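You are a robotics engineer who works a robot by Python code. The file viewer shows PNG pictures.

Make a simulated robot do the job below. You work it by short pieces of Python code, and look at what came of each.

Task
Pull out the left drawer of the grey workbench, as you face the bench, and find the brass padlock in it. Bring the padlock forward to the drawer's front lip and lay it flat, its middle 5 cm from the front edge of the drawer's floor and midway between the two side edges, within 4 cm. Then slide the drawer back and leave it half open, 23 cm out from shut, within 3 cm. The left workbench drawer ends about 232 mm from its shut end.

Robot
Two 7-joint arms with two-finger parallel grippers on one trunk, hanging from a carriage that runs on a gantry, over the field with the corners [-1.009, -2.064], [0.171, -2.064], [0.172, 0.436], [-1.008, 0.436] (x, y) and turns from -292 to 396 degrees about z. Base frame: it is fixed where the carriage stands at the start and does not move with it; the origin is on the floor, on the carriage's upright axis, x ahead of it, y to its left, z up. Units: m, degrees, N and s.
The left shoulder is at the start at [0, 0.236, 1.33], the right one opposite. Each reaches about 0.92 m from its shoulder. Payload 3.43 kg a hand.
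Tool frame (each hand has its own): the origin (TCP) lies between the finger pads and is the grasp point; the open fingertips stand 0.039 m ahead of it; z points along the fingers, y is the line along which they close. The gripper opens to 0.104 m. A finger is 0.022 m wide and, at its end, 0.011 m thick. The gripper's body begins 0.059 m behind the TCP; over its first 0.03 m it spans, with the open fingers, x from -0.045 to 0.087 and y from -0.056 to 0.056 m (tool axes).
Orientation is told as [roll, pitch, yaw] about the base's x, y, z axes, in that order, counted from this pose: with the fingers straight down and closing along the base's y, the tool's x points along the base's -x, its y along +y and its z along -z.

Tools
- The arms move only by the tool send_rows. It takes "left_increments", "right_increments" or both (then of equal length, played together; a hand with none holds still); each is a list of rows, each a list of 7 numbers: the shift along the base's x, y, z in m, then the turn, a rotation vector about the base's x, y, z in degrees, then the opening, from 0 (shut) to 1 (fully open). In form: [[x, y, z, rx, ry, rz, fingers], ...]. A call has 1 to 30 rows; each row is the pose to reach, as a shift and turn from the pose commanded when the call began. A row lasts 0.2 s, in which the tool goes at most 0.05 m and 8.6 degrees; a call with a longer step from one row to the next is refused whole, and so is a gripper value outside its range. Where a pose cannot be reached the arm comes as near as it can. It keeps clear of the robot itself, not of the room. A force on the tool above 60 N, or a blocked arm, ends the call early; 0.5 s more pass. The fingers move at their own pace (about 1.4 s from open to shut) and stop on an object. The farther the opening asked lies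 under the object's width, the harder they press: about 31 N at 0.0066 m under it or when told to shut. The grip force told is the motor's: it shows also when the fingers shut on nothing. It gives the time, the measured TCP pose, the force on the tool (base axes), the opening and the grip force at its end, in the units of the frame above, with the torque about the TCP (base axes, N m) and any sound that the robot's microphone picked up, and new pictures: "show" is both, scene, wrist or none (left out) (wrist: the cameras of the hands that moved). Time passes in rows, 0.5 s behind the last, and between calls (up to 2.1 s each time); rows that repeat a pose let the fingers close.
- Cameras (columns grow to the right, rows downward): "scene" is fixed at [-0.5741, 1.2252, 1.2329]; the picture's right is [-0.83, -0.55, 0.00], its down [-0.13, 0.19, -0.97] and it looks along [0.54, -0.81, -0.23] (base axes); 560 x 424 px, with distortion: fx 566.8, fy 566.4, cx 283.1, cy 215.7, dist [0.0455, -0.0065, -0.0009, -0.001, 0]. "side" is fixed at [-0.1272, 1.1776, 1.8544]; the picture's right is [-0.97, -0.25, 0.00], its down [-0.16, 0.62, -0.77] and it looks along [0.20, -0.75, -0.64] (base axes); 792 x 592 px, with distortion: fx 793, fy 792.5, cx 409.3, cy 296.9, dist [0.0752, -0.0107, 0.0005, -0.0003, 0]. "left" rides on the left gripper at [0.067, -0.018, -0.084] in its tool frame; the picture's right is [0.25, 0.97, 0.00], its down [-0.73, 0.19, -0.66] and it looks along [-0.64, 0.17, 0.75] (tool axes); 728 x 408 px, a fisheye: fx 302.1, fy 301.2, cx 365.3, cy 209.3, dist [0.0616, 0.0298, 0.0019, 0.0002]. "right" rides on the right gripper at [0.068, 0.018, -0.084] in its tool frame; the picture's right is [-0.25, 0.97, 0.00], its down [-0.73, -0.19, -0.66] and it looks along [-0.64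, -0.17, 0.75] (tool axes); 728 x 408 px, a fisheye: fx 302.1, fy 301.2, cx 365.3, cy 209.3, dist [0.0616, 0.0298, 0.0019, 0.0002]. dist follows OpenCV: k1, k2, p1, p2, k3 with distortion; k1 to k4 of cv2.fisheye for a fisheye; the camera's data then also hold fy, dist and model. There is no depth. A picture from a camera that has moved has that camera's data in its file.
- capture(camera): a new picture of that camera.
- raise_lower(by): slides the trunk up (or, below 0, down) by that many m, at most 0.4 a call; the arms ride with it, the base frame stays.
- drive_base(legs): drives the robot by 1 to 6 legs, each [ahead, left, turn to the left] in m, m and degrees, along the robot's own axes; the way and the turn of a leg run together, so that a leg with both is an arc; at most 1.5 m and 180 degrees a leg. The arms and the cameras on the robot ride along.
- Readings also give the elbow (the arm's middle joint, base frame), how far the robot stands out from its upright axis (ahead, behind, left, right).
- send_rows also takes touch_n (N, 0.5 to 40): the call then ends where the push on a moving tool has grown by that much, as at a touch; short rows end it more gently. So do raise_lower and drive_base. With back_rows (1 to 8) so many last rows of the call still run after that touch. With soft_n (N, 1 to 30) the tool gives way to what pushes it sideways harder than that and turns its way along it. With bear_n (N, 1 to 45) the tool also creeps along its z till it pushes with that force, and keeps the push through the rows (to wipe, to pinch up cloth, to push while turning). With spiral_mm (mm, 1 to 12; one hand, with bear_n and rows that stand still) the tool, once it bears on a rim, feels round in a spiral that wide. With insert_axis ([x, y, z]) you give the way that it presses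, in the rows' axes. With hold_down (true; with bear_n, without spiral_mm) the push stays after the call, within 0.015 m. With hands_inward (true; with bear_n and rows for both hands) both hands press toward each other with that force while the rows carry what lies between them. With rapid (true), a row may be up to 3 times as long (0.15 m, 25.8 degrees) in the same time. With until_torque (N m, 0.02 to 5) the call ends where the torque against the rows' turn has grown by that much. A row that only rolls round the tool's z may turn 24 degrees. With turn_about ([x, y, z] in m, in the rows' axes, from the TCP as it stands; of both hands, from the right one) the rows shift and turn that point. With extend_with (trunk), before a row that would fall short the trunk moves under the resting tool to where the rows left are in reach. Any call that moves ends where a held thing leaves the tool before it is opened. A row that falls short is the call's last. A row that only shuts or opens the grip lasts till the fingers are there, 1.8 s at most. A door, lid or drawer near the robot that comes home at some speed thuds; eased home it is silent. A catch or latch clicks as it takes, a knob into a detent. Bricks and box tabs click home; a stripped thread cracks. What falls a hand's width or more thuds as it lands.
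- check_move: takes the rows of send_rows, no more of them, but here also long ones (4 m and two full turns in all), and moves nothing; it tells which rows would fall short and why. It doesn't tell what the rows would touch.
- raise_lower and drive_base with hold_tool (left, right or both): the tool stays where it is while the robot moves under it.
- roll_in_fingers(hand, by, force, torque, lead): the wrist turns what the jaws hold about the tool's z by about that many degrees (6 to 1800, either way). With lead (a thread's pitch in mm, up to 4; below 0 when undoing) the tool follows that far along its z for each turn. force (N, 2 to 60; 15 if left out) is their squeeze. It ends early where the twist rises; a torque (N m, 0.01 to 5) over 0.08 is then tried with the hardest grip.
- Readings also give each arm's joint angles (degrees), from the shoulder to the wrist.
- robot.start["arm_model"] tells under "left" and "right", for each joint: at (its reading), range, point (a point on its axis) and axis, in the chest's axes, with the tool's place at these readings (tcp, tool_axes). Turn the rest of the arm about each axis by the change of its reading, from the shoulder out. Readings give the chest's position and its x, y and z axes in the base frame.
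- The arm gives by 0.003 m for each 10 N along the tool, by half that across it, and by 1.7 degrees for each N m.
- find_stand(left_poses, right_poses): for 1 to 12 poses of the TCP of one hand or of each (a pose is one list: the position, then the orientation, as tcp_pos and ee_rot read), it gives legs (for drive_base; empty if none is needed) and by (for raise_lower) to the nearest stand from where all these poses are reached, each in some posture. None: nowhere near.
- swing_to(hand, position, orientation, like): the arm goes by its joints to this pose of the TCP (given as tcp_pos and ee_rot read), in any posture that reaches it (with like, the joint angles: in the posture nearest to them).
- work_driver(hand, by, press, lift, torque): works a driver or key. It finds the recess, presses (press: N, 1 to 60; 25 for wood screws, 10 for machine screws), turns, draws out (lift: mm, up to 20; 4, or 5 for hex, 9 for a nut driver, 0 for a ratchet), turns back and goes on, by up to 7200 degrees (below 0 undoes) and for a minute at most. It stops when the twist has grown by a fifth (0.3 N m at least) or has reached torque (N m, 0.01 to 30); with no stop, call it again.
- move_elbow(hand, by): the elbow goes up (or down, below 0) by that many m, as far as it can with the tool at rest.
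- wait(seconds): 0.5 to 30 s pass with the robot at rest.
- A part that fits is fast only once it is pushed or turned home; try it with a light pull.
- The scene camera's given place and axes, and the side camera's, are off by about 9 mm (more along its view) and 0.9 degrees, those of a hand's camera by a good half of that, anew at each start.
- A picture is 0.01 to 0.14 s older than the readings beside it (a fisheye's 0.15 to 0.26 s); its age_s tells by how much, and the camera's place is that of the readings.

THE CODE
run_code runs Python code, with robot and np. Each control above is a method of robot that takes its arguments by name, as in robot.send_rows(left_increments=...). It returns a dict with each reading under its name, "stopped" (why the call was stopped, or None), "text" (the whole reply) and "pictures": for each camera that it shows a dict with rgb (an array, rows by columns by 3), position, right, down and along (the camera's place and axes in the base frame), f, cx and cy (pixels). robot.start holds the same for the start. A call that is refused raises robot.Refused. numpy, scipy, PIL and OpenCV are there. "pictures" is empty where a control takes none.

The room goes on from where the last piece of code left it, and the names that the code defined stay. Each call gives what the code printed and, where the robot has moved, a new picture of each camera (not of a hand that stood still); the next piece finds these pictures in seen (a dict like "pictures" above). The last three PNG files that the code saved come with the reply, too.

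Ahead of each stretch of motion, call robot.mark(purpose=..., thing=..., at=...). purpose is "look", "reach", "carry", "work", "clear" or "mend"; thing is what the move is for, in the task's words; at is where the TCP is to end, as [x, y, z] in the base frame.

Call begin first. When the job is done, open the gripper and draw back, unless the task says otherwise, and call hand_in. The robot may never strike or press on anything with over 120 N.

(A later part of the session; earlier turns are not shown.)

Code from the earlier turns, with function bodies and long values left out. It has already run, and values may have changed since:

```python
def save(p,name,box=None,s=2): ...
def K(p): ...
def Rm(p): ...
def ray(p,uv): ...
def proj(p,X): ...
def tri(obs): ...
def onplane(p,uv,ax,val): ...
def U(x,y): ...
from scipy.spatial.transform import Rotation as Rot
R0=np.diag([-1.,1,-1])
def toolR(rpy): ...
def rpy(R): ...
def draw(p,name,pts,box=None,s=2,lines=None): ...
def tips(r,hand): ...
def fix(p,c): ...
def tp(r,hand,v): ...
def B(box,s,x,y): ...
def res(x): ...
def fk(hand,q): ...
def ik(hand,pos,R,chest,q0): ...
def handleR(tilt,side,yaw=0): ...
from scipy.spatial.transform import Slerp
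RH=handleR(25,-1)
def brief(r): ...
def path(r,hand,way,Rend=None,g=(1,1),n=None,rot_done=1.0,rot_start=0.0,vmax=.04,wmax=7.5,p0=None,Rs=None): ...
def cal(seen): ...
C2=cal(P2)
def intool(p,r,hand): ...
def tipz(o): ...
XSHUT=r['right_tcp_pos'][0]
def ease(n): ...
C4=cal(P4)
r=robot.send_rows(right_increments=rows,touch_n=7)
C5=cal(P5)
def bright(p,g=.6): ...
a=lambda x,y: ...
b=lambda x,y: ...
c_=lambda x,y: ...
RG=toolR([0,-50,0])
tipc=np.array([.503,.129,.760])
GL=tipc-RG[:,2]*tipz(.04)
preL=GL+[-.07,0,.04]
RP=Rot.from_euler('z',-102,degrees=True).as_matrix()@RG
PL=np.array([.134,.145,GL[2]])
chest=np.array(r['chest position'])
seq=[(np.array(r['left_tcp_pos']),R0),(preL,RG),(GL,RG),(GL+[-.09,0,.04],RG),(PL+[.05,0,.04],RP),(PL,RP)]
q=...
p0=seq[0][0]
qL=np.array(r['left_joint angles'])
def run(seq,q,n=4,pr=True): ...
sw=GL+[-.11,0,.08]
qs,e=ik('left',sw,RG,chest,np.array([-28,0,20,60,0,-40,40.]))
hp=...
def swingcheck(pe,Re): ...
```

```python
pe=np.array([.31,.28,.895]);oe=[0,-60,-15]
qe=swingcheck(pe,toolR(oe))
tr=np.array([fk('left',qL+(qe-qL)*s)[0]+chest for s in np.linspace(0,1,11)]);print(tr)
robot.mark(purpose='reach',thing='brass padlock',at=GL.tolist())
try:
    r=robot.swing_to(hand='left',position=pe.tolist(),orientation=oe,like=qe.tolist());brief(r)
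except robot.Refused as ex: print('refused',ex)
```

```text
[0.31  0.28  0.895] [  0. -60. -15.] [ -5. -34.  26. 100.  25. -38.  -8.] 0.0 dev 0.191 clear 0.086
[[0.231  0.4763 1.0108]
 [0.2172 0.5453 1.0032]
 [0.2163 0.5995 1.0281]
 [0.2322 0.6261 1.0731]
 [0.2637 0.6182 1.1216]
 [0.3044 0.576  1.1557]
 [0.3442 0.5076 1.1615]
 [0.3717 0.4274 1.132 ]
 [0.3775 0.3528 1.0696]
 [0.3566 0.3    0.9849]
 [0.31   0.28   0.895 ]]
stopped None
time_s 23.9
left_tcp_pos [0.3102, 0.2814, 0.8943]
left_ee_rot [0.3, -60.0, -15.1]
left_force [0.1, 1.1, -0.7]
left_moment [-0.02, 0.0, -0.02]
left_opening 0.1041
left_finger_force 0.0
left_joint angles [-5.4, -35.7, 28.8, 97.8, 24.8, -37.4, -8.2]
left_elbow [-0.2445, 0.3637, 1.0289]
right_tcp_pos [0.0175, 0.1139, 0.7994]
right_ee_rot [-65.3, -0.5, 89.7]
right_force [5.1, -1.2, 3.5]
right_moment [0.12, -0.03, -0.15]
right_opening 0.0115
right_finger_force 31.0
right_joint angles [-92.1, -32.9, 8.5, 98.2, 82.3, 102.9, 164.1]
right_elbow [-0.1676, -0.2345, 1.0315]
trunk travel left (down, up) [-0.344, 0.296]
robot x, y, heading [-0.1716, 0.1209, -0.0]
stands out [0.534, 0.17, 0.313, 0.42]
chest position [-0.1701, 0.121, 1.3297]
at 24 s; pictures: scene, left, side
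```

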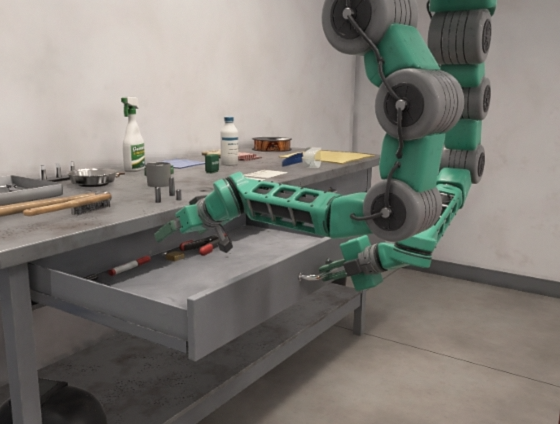

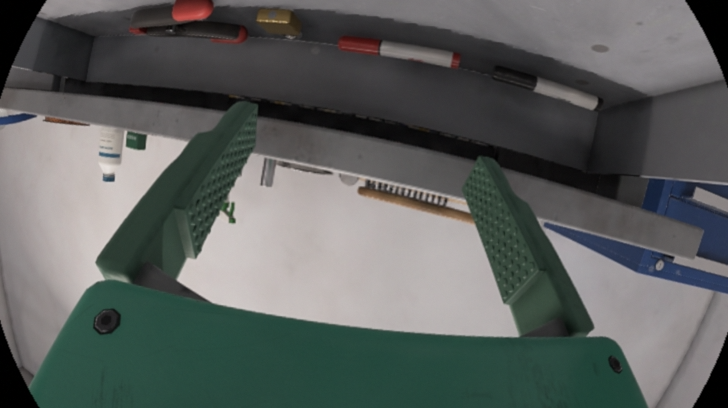

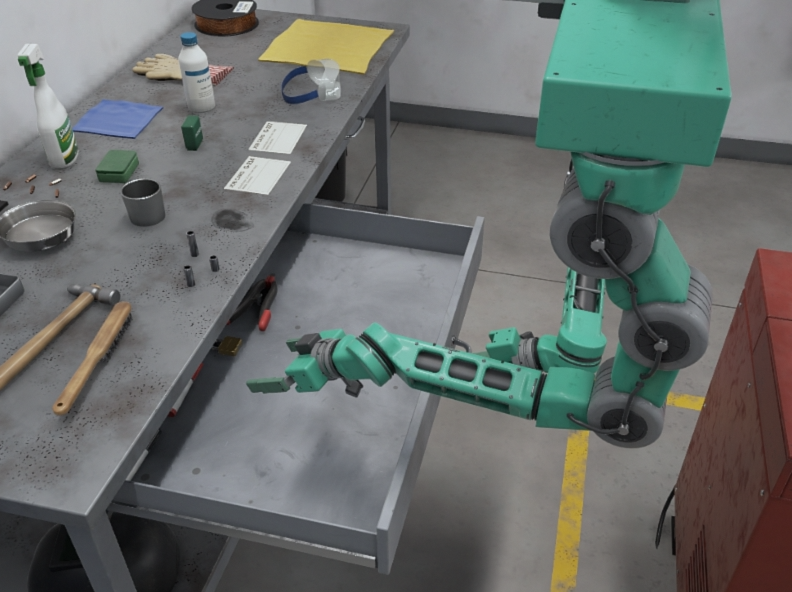

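```python
P6=dict(seen);r6=r;C6=cal(P6)
print(proj(C6['left'],[[.483,.109,.747],[.483,.149,.747],[.483,.149,.762]]))
p0=np.array(r['left_tcp_pos']);Rn=toolR(r['left_ee_rot'])
ck=robot.check_move(left_increments=[list(p-p0)+list(np.degrees(Rot.from_matrix(R@Rn.T).as_rotvec()))+[.56] for p,R in seq[1:]])['text'];print(ck)
rows=path(r,'left',[[.355,.17,.85],preL],RG,g=(1,.56),vmax=.033,wmax=4)
ck2=robot.check_move(left_increments=rows)['text'];print(ck2,len(rows))
if 'every row' in ck and 'every row' in ck2:
    robot.mark(purpose='reach',thing='brass padlock',at=GL.tolist())
    r=robot.send_rows(left_increments=rows);brief(r)
```

```text
[[256.9999   7.5257]
 [292.0319   9.1619]
 [288.5015  22.693 ]]
every row is in reach
every row is in reach 9
stopped None
time_s 26.2
left_tcp_pos [0.4151, 0.1267, 0.8151]
left_ee_rot [-0.3, -50.1, -0.1]
left_force [-0.2, -0.1, 0.0]
left_moment [0.0, 0.0, 0.01]
left_opening 0.0581
left_finger_force 0.1
left_joint angles [-28.4, 2.9, 21.3, 58.8, -20.3, -48.2, 57.6]
left_elbow [-0.0751, 0.3035, 1.0346]
right_tcp_pos [0.0175, 0.1139, 0.7994]
right_ee_rot [-65.4, -0.4, 89.6]
right_force [5.3, 0.0, 4.3]
right_moment [0.14, -0.04, -0.14]
right_opening 0.0115
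right_finger_force 31.3
right_joint angles [-92.1, -32.8, 8.5, 98.1, 82.2, 102.9, 164.0]
right_elbow [-0.1662, -0.238, 1.0316]
left joints allow a turn about the tool's z of [230.0, -110.0]
trunk travel left (down, up) [-0.342, 0.298]
robot x, y, heading [-0.1717, 0.1209, -0.0]
stands out [0.617, 0.095, 0.332, 0.42]
chest position [-0.1702, 0.121, 1.3298]
at 26 s; pictures: scene, left, side
```

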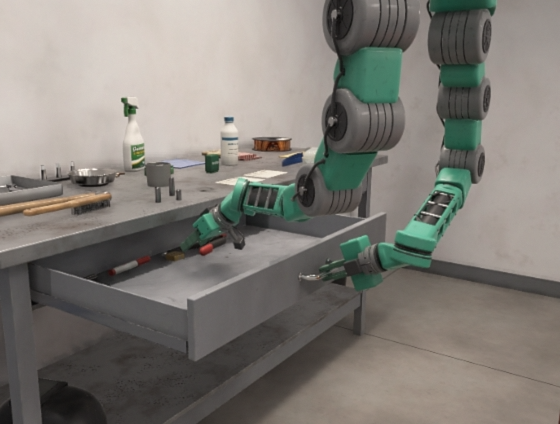

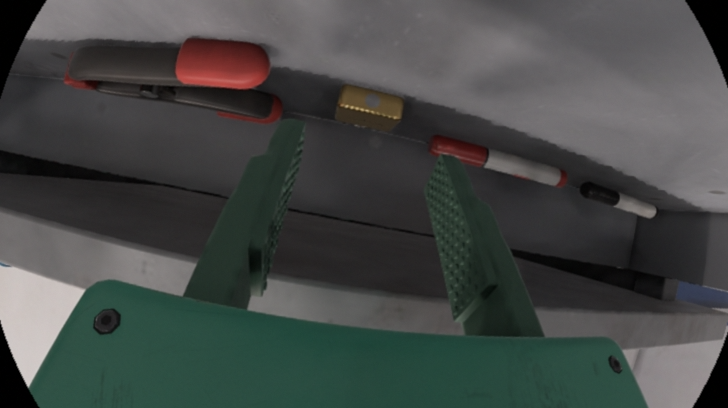

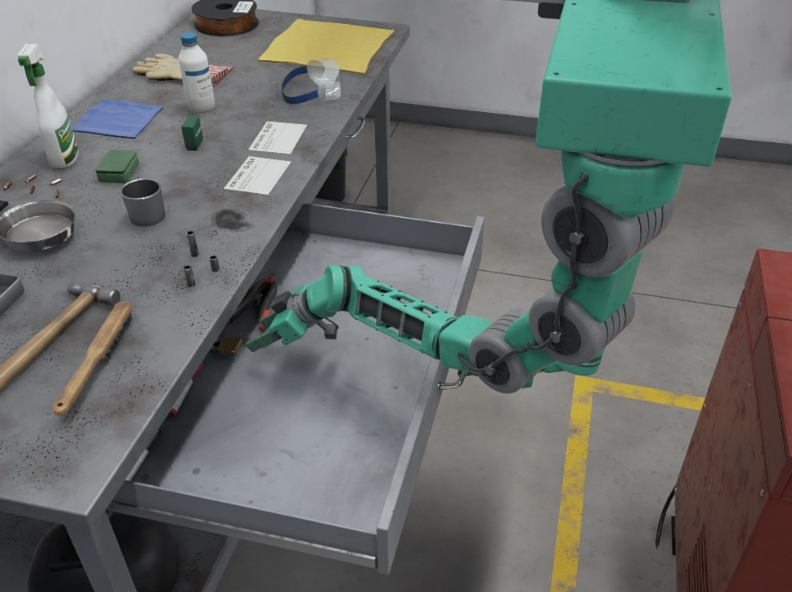

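```python
P7=dict(seen);r7=r;C7=cal(P7)
def tips(r,hand):
    R=toolR(r[hand+'_ee_rot']);t=np.array(r[hand+'_tcp_pos']);o=r[hand+'_opening']/2
    return np.array([t+R@np.array([x,s*(o+dy),tipz(2*o)]) for x in(-.011,.011) for s in(-1,1) for dy in (0,.011)])
box=np.array([[x,y,z] for x in(.483,.519) for y in(.109,.149) for z in(.747,.762)])
draw(bright(C7['left'],.7),'a.png',np.vstack([box,tips(r,'left')]),(230,30,490,210),6)
draw(bright(C7['scene'],.7),'b.png',np.vstack([box,tips(r,'left'),tp(r,'left',[.092,-.018,-.093]),tp(r,'left',[-.045,0,-.059])]),(140,180,270,275),11)
draw(bright(C7['side'],.7),'c.png',np.vstack([box,tips(r,'left'),tp(r,'left',[.092,-.018,-.093]),tp(r,'left',[-.045,0,-.059])]),(200,255,360,375),9)
print('clamp',onplane(C7['left'],U(270,66),2,.762),onplane(C7['left'],U(283,108),2,.762))
print('floor',onplane(C7['left'],U(343,85),0,.483),onplane(C7['left'],U(404,98),0,.483))
```

```text
clamp [0.4445 0.0737 0.762 ] [0.5105 0.0725 0.762 ]
floor [0.483  0.1083 0.7486] [0.483  0.1457 0.7474]
at 26 s; pictures: a.png, b.png, c.png
```

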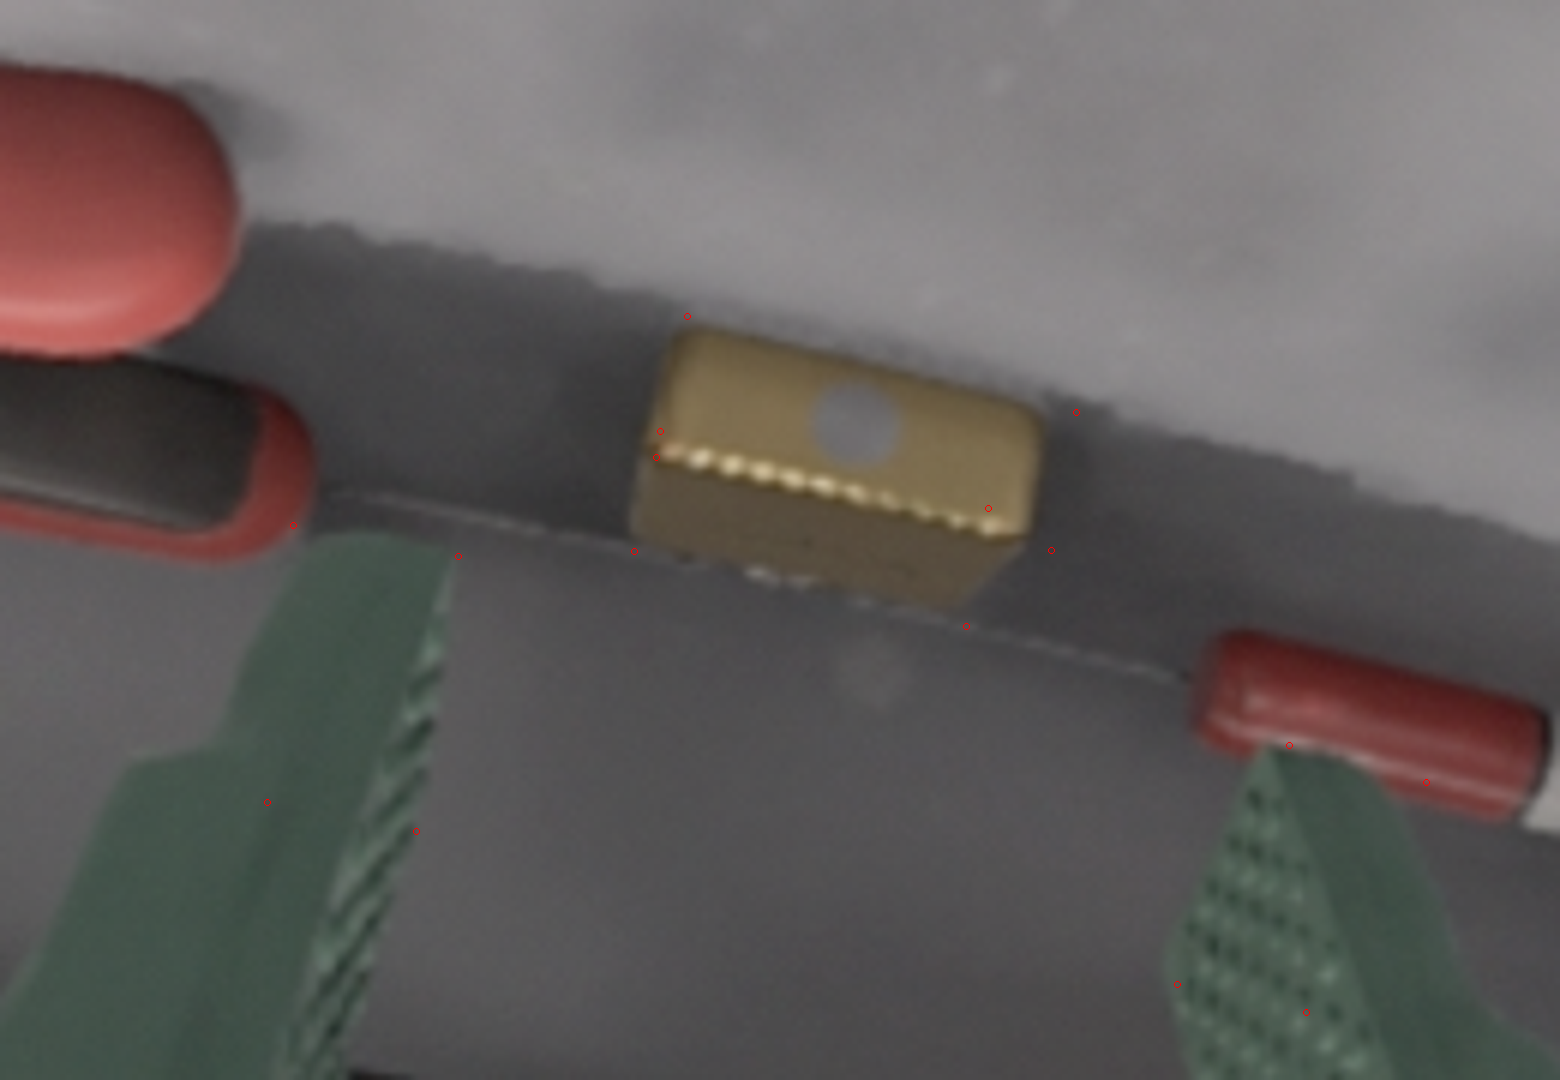

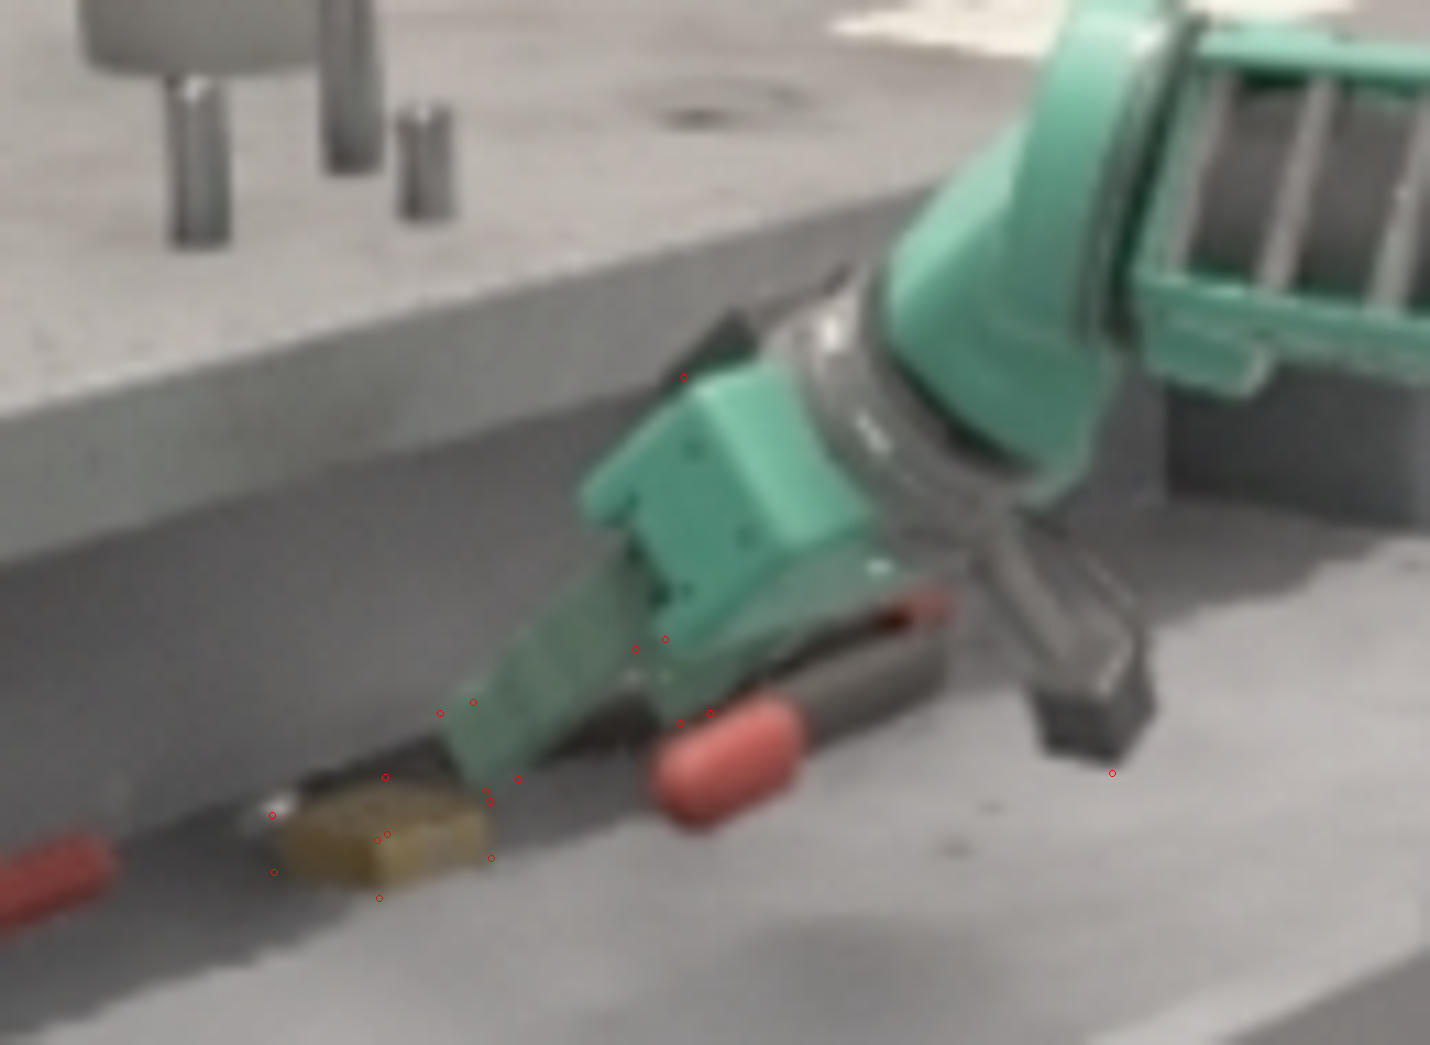

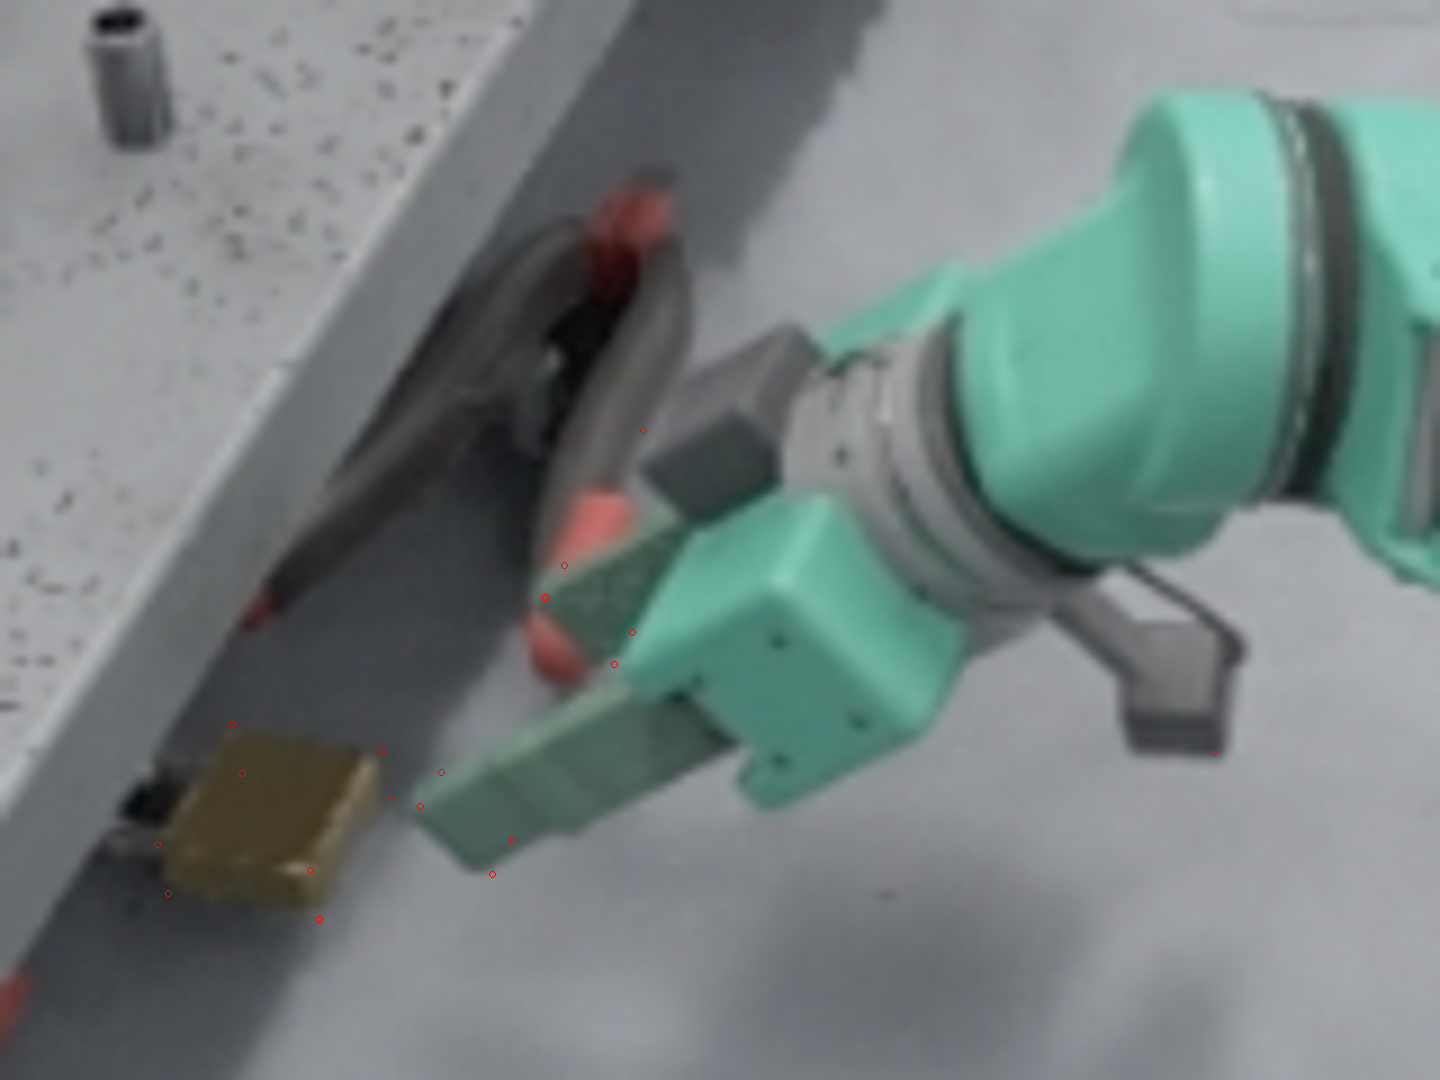

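```python
GL=np.array([.485,.127,.7746])
robot.mark(purpose='reach',thing='brass padlock',at=GL.tolist())
rows=path(r,'left',[GL],None,g=(.56,.5),vmax=.015)
r=robot.send_rows(left_increments=rows,touch_n=6);print(r['stopped'],r['left_tcp_pos'],r['left_force'])
if np.linalg.norm(np.array(r['left_tcp_pos'])-GL)<.005:
    r=robot.send_rows(left_increments=[[0,0,0,0,0,0,0]])
brief(r)
```

```text
None [0.485, 0.1278, 0.7753] [0.3, 0.0, 0.3]
stopped None
time_s 31.4
left_tcp_pos [0.4851, 0.1282, 0.7751]
left_ee_rot [-0.4, -49.8, 0.1]
left_force [-0.6, -1.1, 0.2]
left_mean force [0.07, 0.1, 0.15]
left_moment [-0.02, 0.04, 0.0]
left_opening 0.0402
left_finger_force 30.4
left_joint angles [-24.8, 27.6, 7.4, 35.4, -31.6, -33.8, 61.6]
left_elbow [0.0103, 0.2732, 1.0747]
right_tcp_pos [0.0175, 0.1139, 0.7994]
right_ee_rot [-65.2, -0.4, 89.7]
right_force [5.2, -1.2, 3.6]
right_mean force [5.2, -0.51, 3.95]
right_moment [0.12, -0.03, -0.13]
right_opening 0.0115
right_finger_force 31.5
right_joint angles [-92.1, -32.9, 8.5, 98.2, 82.3, 102.9, 164.1]
right_elbow [-0.1659, -0.2361, 1.0314]
left joints allow a turn about the tool's z of [250.0, -110.0]
trunk travel left (down, up) [-0.342, 0.298]
robot x, y, heading [-0.1716, 0.1209, -0.0]
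stands out [0.684, 0.095, 0.33, 0.42]
chest position [-0.1701, 0.121, 1.3297]
at 31 s; pictures: scene, left, side
```

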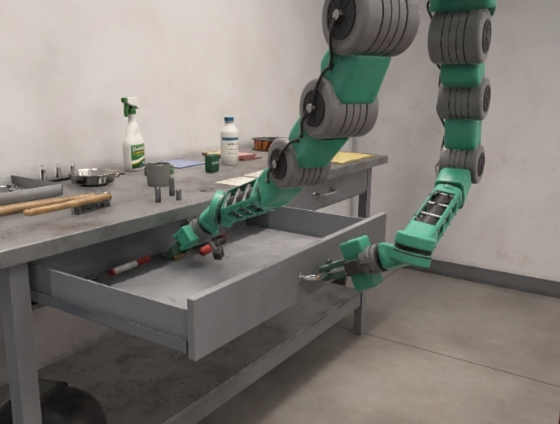

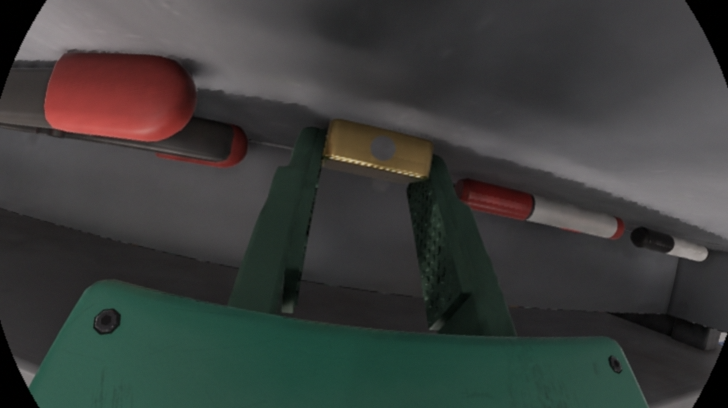

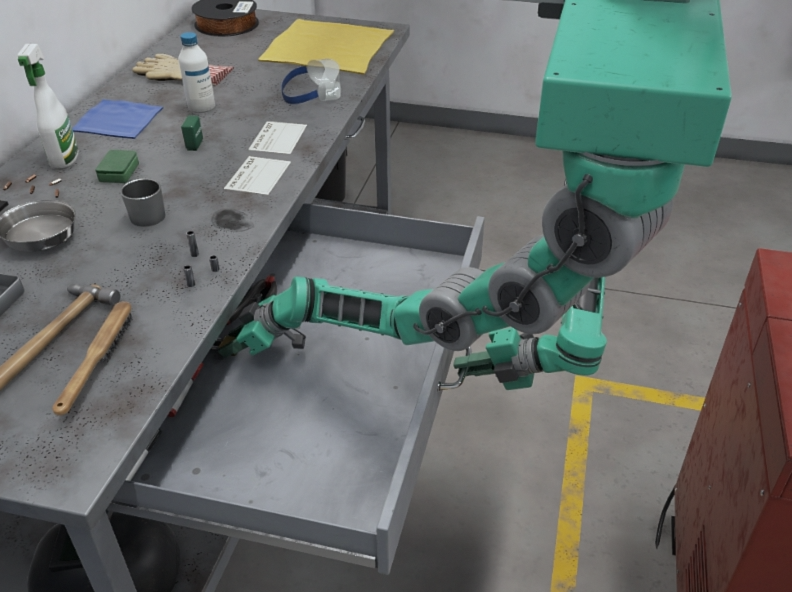

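```python
P8=dict(seen);r8=r;C8=cal(P8);ZG=r['left_tcp_pos'][2]
psi=np.radians(-118);fw=np.array([np.cos(psi),np.sin(psi),0])
RP=Rot.from_euler('z',psi).as_matrix()@toolR(r['left_ee_rot'])
PL=np.array([.130,.117,ZG])-.024*fw;print(PL)
p0=np.array(r['left_tcp_pos'])
rows=path(r,'left',[p0+[-.025,0,.013],p0+[-.09,.002,.035],PL+[.07,0,.04],PL+[0,0,.012]],RP,g=(0,0),rot_start=.1,rot_done=.93,vmax=.03,wmax=8)
mn=9
for w in rows:
    R=Rot.from_rotvec(np.radians(w[3:6])).as_matrix()@RG;X=p0+w[:3]+np.array([[x,y,z] for x in(-.024,.024) for y in(-.064,.064) for z in(-.059,-.1)]+[[.092,-.035,-.09]])@R.T
    mn=min(mn,X[:,0].min())
ck=robot.check_move(left_increments=rows)['text'];print(len(rows),mn,ck)
if 'every row' in ck and mn>.09:
    robot.mark(purpose='carry',thing='brass padlock',at=PL.tolist())
    r=robot.send_rows(left_increments=rows);brief(r)
```

```text
[0.1413 0.1382 0.7751]
25 0.09873470830667169 every row is in reach
stopped None
time_s 36.9
left_tcp_pos [0.1409, 0.1374, 0.7868]
left_ee_rot [0.0, -50.0, -118.2]
left_force [-0.2, 0.2, -0.9]
left_moment [0.06, -0.03, 0.0]
left_opening 0.0402
left_finger_force 30.4
left_joint angles [-10.7, -15.1, 27.8, 67.8, 88.2, -119.7, -67.9]
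left_elbow [-0.14, 0.3521, 1.0227]
right_tcp_pos [0.0175, 0.1139, 0.7994]
right_ee_rot [-65.2, -0.5, 89.8]
right_force [6.6, -1.7, 3.8]
right_moment [0.17, 0.0, -0.13]
right_opening 0.0115
right_finger_force 30.5
right_joint angles [-92.1, -32.9, 8.5, 98.2, 82.4, 102.7, 164.2]
right_elbow [-0.1659, -0.2361, 1.0314]
left joints allow a turn about the tool's z of [100.0, -250.0]
trunk travel left (down, up) [-0.342, 0.298]
robot x, y, heading [-0.1716, 0.1209, -0.0]
stands out [0.455, 0.113, 0.319, 0.42]
chest position [-0.1701, 0.121, 1.3297]
at 37 s; pictures: scene, left, side
```

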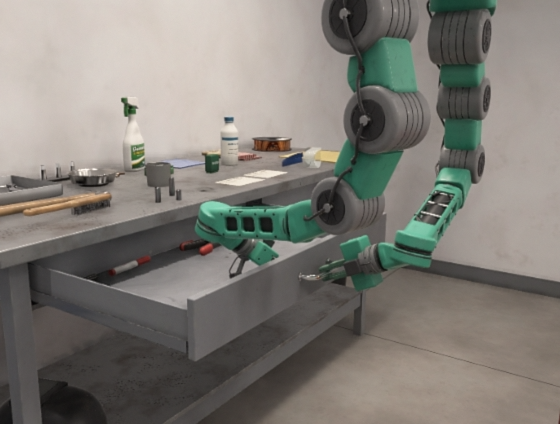

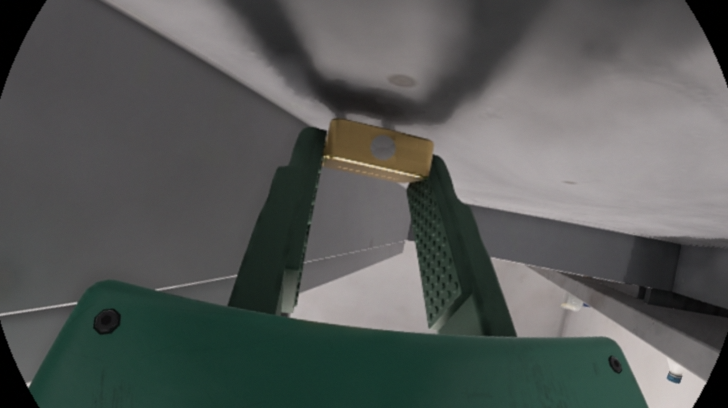

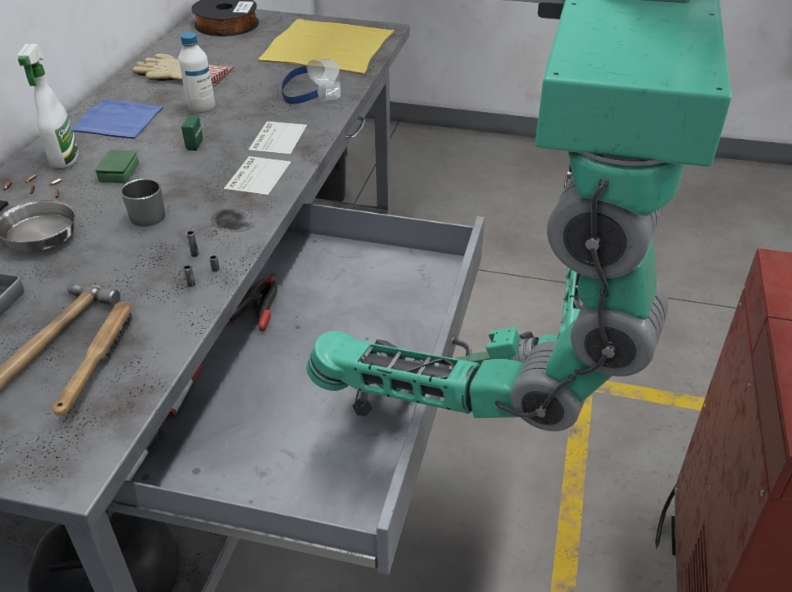

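```python
P9=dict(seen);r9=r;C9=cal(P9)
E=np.array([onplane(C9['left'],U(*uv),2,.748) for uv in[(103,0),(200,57),(290,113)]]);print('front edge',E)
print('side edge',onplane(C9['side'],U(400,246),2,.748),onplane(C4['left'],U(385,125),2,.748))
if abs(E[:,0].mean()-.079)<.01:
    robot.mark(purpose='carry',thing='brass padlock',at=PL.tolist())
    r=robot.send_rows(left_increments=[[0,0,-d,0,0,0,0] for d in(.004,.008,.0105,.012,.013,.014)],touch_n=2.5);brief(r)
```

```text
front edge [[0.0859 0.2154 0.748 ]
 [0.086  0.1799 0.748 ]
 [0.0856 0.1206 0.748 ]]
side edge [ 0.2565 -0.2912  0.748 ] [0.3149 0.522  0.748 ]
stopped stopped in row 6 (left hand): the force on the tool changed by as much as was asked; the commanded pose now lies on the row's line, as far along as the tool got
time_s 38.8
left_tcp_pos [0.141, 0.1386, 0.775]
left_ee_rot [-0.1, -50.1, -118.3]
left_force [1.1, -0.5, 0.3]
left_moment [-0.03, -0.02, 0.04]
left_opening 0.0402
left_finger_force 30.5
left_joint angles [-10.6, -13.8, 26.4, 66.2, 87.1, -118.1, -70.1]
left_elbow [-0.14, 0.349, 1.0204]
right_tcp_pos [0.0175, 0.1139, 0.7994]
right_ee_rot [-65.2, -0.5, 89.8]
right_force [3.5, -0.6, 1.3]
right_moment [0.02, 0.04, -0.02]
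right_opening 0.0115
right_finger_force 30.9
right_joint angles [-92.0, -33.0, 8.5, 98.3, 82.4, 102.6, 164.2]
right_elbow [-0.1658, -0.2339, 1.029]
left joints allow a turn about the tool's z of [100.0, -260.0]
trunk travel left (down, up) [-0.342, 0.298]
robot x, y, heading [-0.1717, 0.121, -0.0]
stands out [0.455, 0.109, 0.319, 0.42]
chest position [-0.1705, 0.1212, 1.3296]
stopped in row 6 (left hand) the force on the tool changed by as much as was asked; the commanded pose now lies on the row's line, as far along as the tool got
at 39 s; pictures: scene, left, side
```

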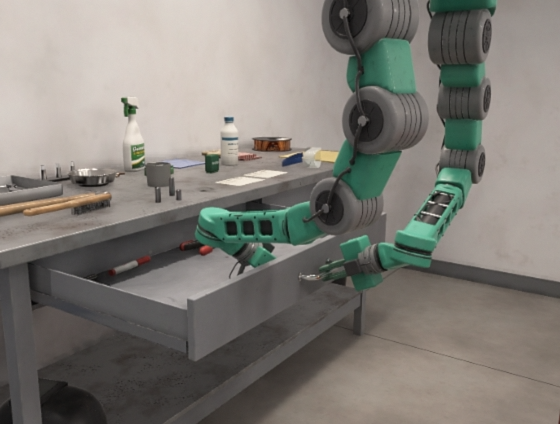

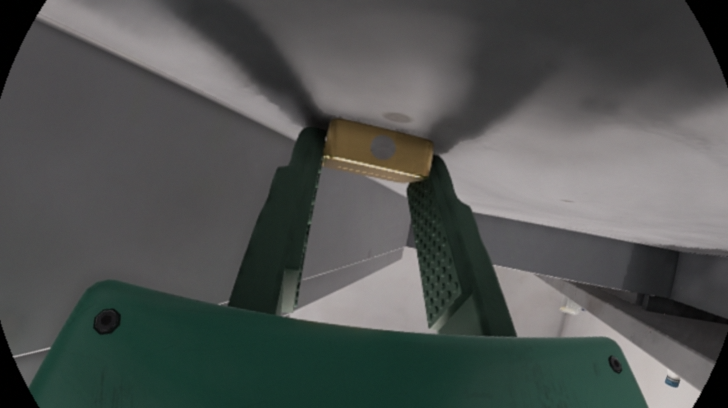

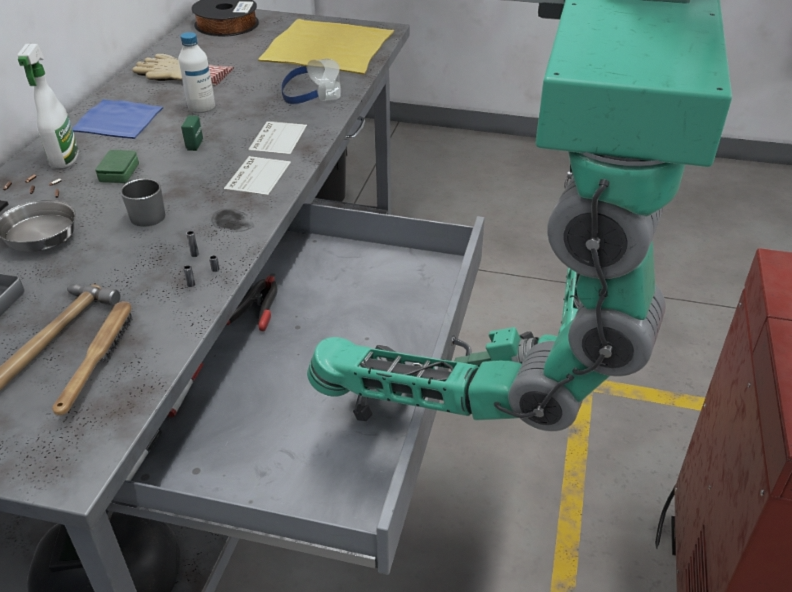

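```python
P10=dict(seen);r10=r;C10=cal(P10)
print('front edge',[onplane(C10['left'],U(*uv),2,.748) for uv in[(38,20),(200,96),(290,138)]])
p0=np.array(r['left_tcp_pos']);pe=np.array([.23,.33,.97]);RE=toolR([0,-25,-100])
rows=[[0,0,0,0,0,0,.51]]+path(r,'left',[p0+[.014,.026,.04],p0+[.04,.08,.11],pe],RE,g=(.51,.51),rot_start=.2,vmax=.035)
ck=robot.check_move(left_increments=rows)['text'];print(len(rows),ck)
if 'every row' in ck:
    robot.mark(purpose='clear',thing='brass padlock',at=pe.tolist())
    r=robot.send_rows(left_increments=rows);brief(r)
```

```text
front edge [array([0.08  , 0.2271, 0.748 ]), array([0.0786, 0.1711, 0.748 ]), array([0.0805, 0.1114, 0.748 ])]
13 every row is in reach
stopped None
time_s 43.1
left_tcp_pos [0.2307, 0.3309, 0.9689]
left_ee_rot [0.2, -25.1, -100.0]
left_force [-0.6, 0.2, -0.8]
left_moment [-0.02, 0.0, -0.03]
left_opening 0.0531
left_finger_force 0.0
left_joint angles [8.7, -26.5, 61.7, 74.1, 91.9, -154.3, -33.0]
left_elbow [-0.1192, 0.3644, 1.0755]
right_tcp_pos [0.0176, 0.1139, 0.7994]
right_ee_rot [-65.4, -0.6, 89.7]
right_force [3.3, 0.3, 1.1]
right_moment [0.08, -0.02, -0.01]
right_opening 0.0115
right_finger_force 30.6
right_joint angles [-92.0, -32.4, 7.3, 98.8, 82.3, 102.6, 164.3]
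right_elbow [-0.1654, -0.2338, 1.0298]
left joints allow a turn about the tool's z of [150.0, -220.0]
trunk travel left (down, up) [-0.342, 0.298]
robot x, y, heading [-0.1716, 0.1209, -0.0]
stands out [0.477, 0.15, 0.359, 0.421]
chest position [-0.1705, 0.1211, 1.33]
at 43 s; pictures: scene, left, side
```

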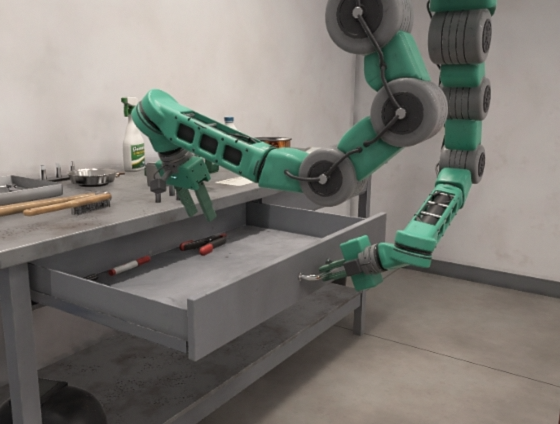

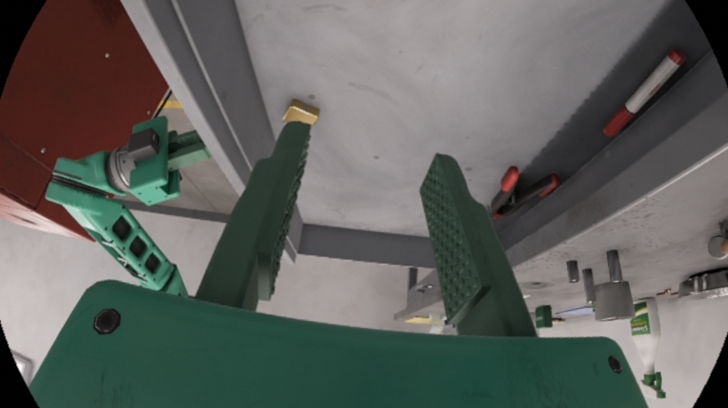

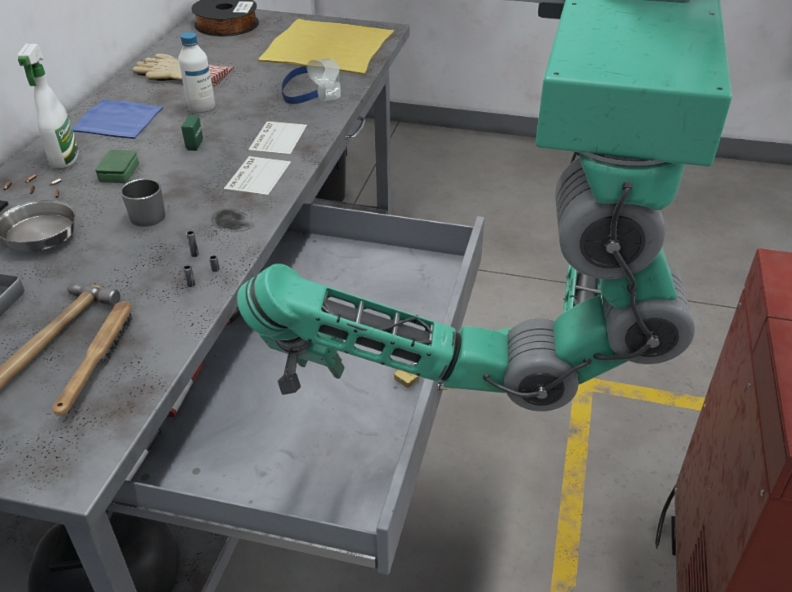

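```python
P11=dict(seen);r11=r;C11=cal(P11)
M,e=tri([(C11['left'],U(300,116.5)),(C11['side'],U(406,375))]);print('padlock top centre',M,e)
print('marker end',onplane(C11['left'],U(679,53),2,.757))
if abs(M[0]-.132)<.02 and abs(M[1]-.12)<.02:
    d=XSHUT-.232-r['right_tcp_pos'][0]+.002
    rows=[[d*s,.001*s,0,0,0,0,0] for s in ease(20)]
    ck=robot.check_move(right_increments=rows)['text'];print(d,ck)
    if 'every row' in ck:
        robot.mark(purpose='work',thing='left drawer of the workbench',at=[XSHUT-.232,.115,.799])
        r=robot.send_rows(right_increments=rows,soft_n=10);brief(r);print('out',XSHUT-r['right_tcp_pos'][0])
```

```text
padlock top centre [0.1359 0.1347 0.7634] [array([0. , 0.4]), array([0. , 0.3])]
marker end [0.5285 0.3241 0.757 ]
0.23499999999999993 every row is in reach
stopped None
time_s 47.3
left_tcp_pos [0.2303, 0.3282, 0.9695]
left_ee_rot [0.2, -25.2, -100.0]
left_force [-0.1, -1.1, -0.8]
left_moment [-0.03, 0.02, 0.01]
left_opening 0.0531
left_finger_force 0.1
left_joint angles [8.6, -26.5, 61.7, 74.2, 91.8, -154.1, -33.0]
left_elbow [-0.1192, 0.3644, 1.0755]
right_tcp_pos [0.2487, 0.1146, 0.8013]
right_ee_rot [-65.3, -0.7, 89.9]
right_force [-3.8, -3.3, 3.2]
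right_moment [0.15, 0.01, 0.15]
right_opening 0.0115
right_finger_force 31.3
right_joint angles [-45.6, -17.2, 7.7, 86.8, 98.9, 51.6, 160.0]
right_elbow [-0.1945, -0.1408, 1.0092]
right joints allow a turn about the tool's z of [10.0, -360.0]
trunk travel left (down, up) [-0.342, 0.298]
robot x, y, heading [-0.1716, 0.1209, -0.0]
stands out [0.476, 0.151, 0.358, 0.354]
chest position [-0.1706, 0.1204, 1.3291]
out 0.23389999999999997
at 47 s; pictures: scene, right, side
```

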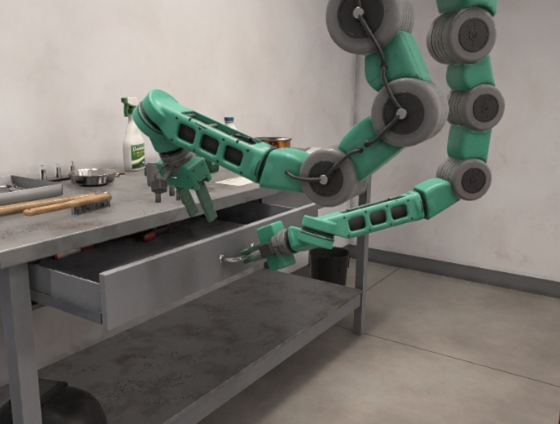

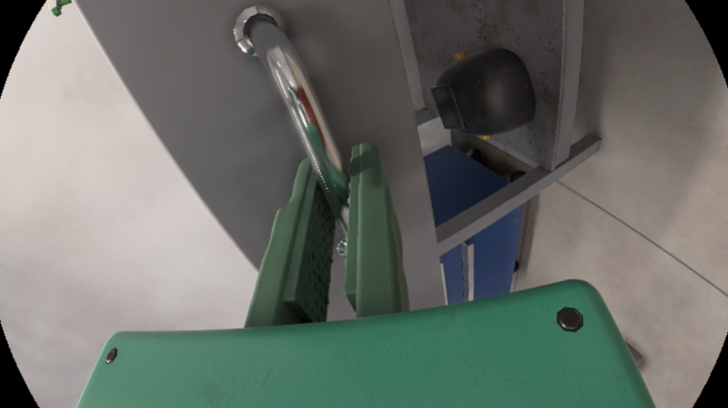

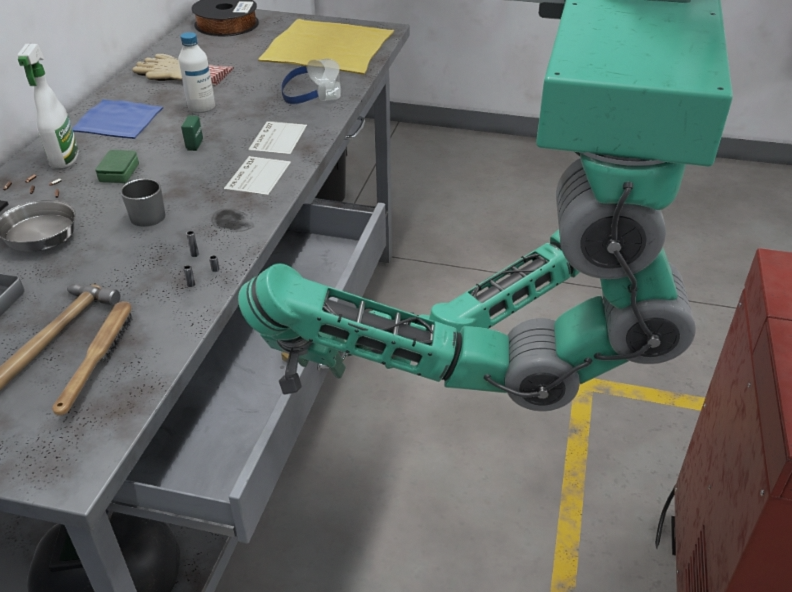

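```python
p0=np.array(r['right_tcp_pos']);dv=-RH[:,2]*.12
rows=[[0,0,0,0,0,0,.28]]+[list(dv*s)+[0,0,0,.28+(.32*s if s>.2 else 0)] for s in ease(6)]
ck=robot.check_move(right_increments=rows)['text'];print(ck)
if 'every row' in ck:
    robot.mark(purpose='clear',thing='handle of the left drawer',at=(p0+dv).tolist())
    r=robot.send_rows(right_increments=rows);brief(r)
PLast=robot.capture(camera='left')['pictures']['left'];save(PLast,'a.png',None,2)
```

```text
every row is in reach
stopped None
time_s 50.7
left_tcp_pos [0.2298, 0.3295, 0.9688]
left_ee_rot [0.2, -25.1, -100.0]
left_force [0.3, -0.9, 0.1]
left_moment [0.05, 0.02, 0.0]
left_opening 0.0531
left_finger_force 0.1
left_joint angles [8.6, -26.5, 61.7, 74.2, 91.8, -154.2, -33.0]
left_elbow [-0.1192, 0.3644, 1.0755]
right_tcp_pos [0.1431, 0.1162, 0.851]
right_ee_rot [-65.3, -0.6, 89.6]
right_force [-0.1, -0.5, 0.2]
right_moment [-0.03, -0.01, -0.05]
right_opening 0.0626
right_finger_force 0.0
right_joint angles [-63.0, -32.1, 11.2, 103.2, 93.5, 73.5, 155.8]
right_elbow [-0.2187, -0.2122, 1.0302]
right joints allow a turn about the tool's z of [10.0, -340.0]
trunk travel left (down, up) [-0.343, 0.297]
robot x, y, heading [-0.1716, 0.1209, -0.0]
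stands out [0.477, 0.151, 0.359, 0.404]
chest position [-0.1698, 0.1213, 1.33]
at 51 s; pictures: scene, right, side, a.png
```

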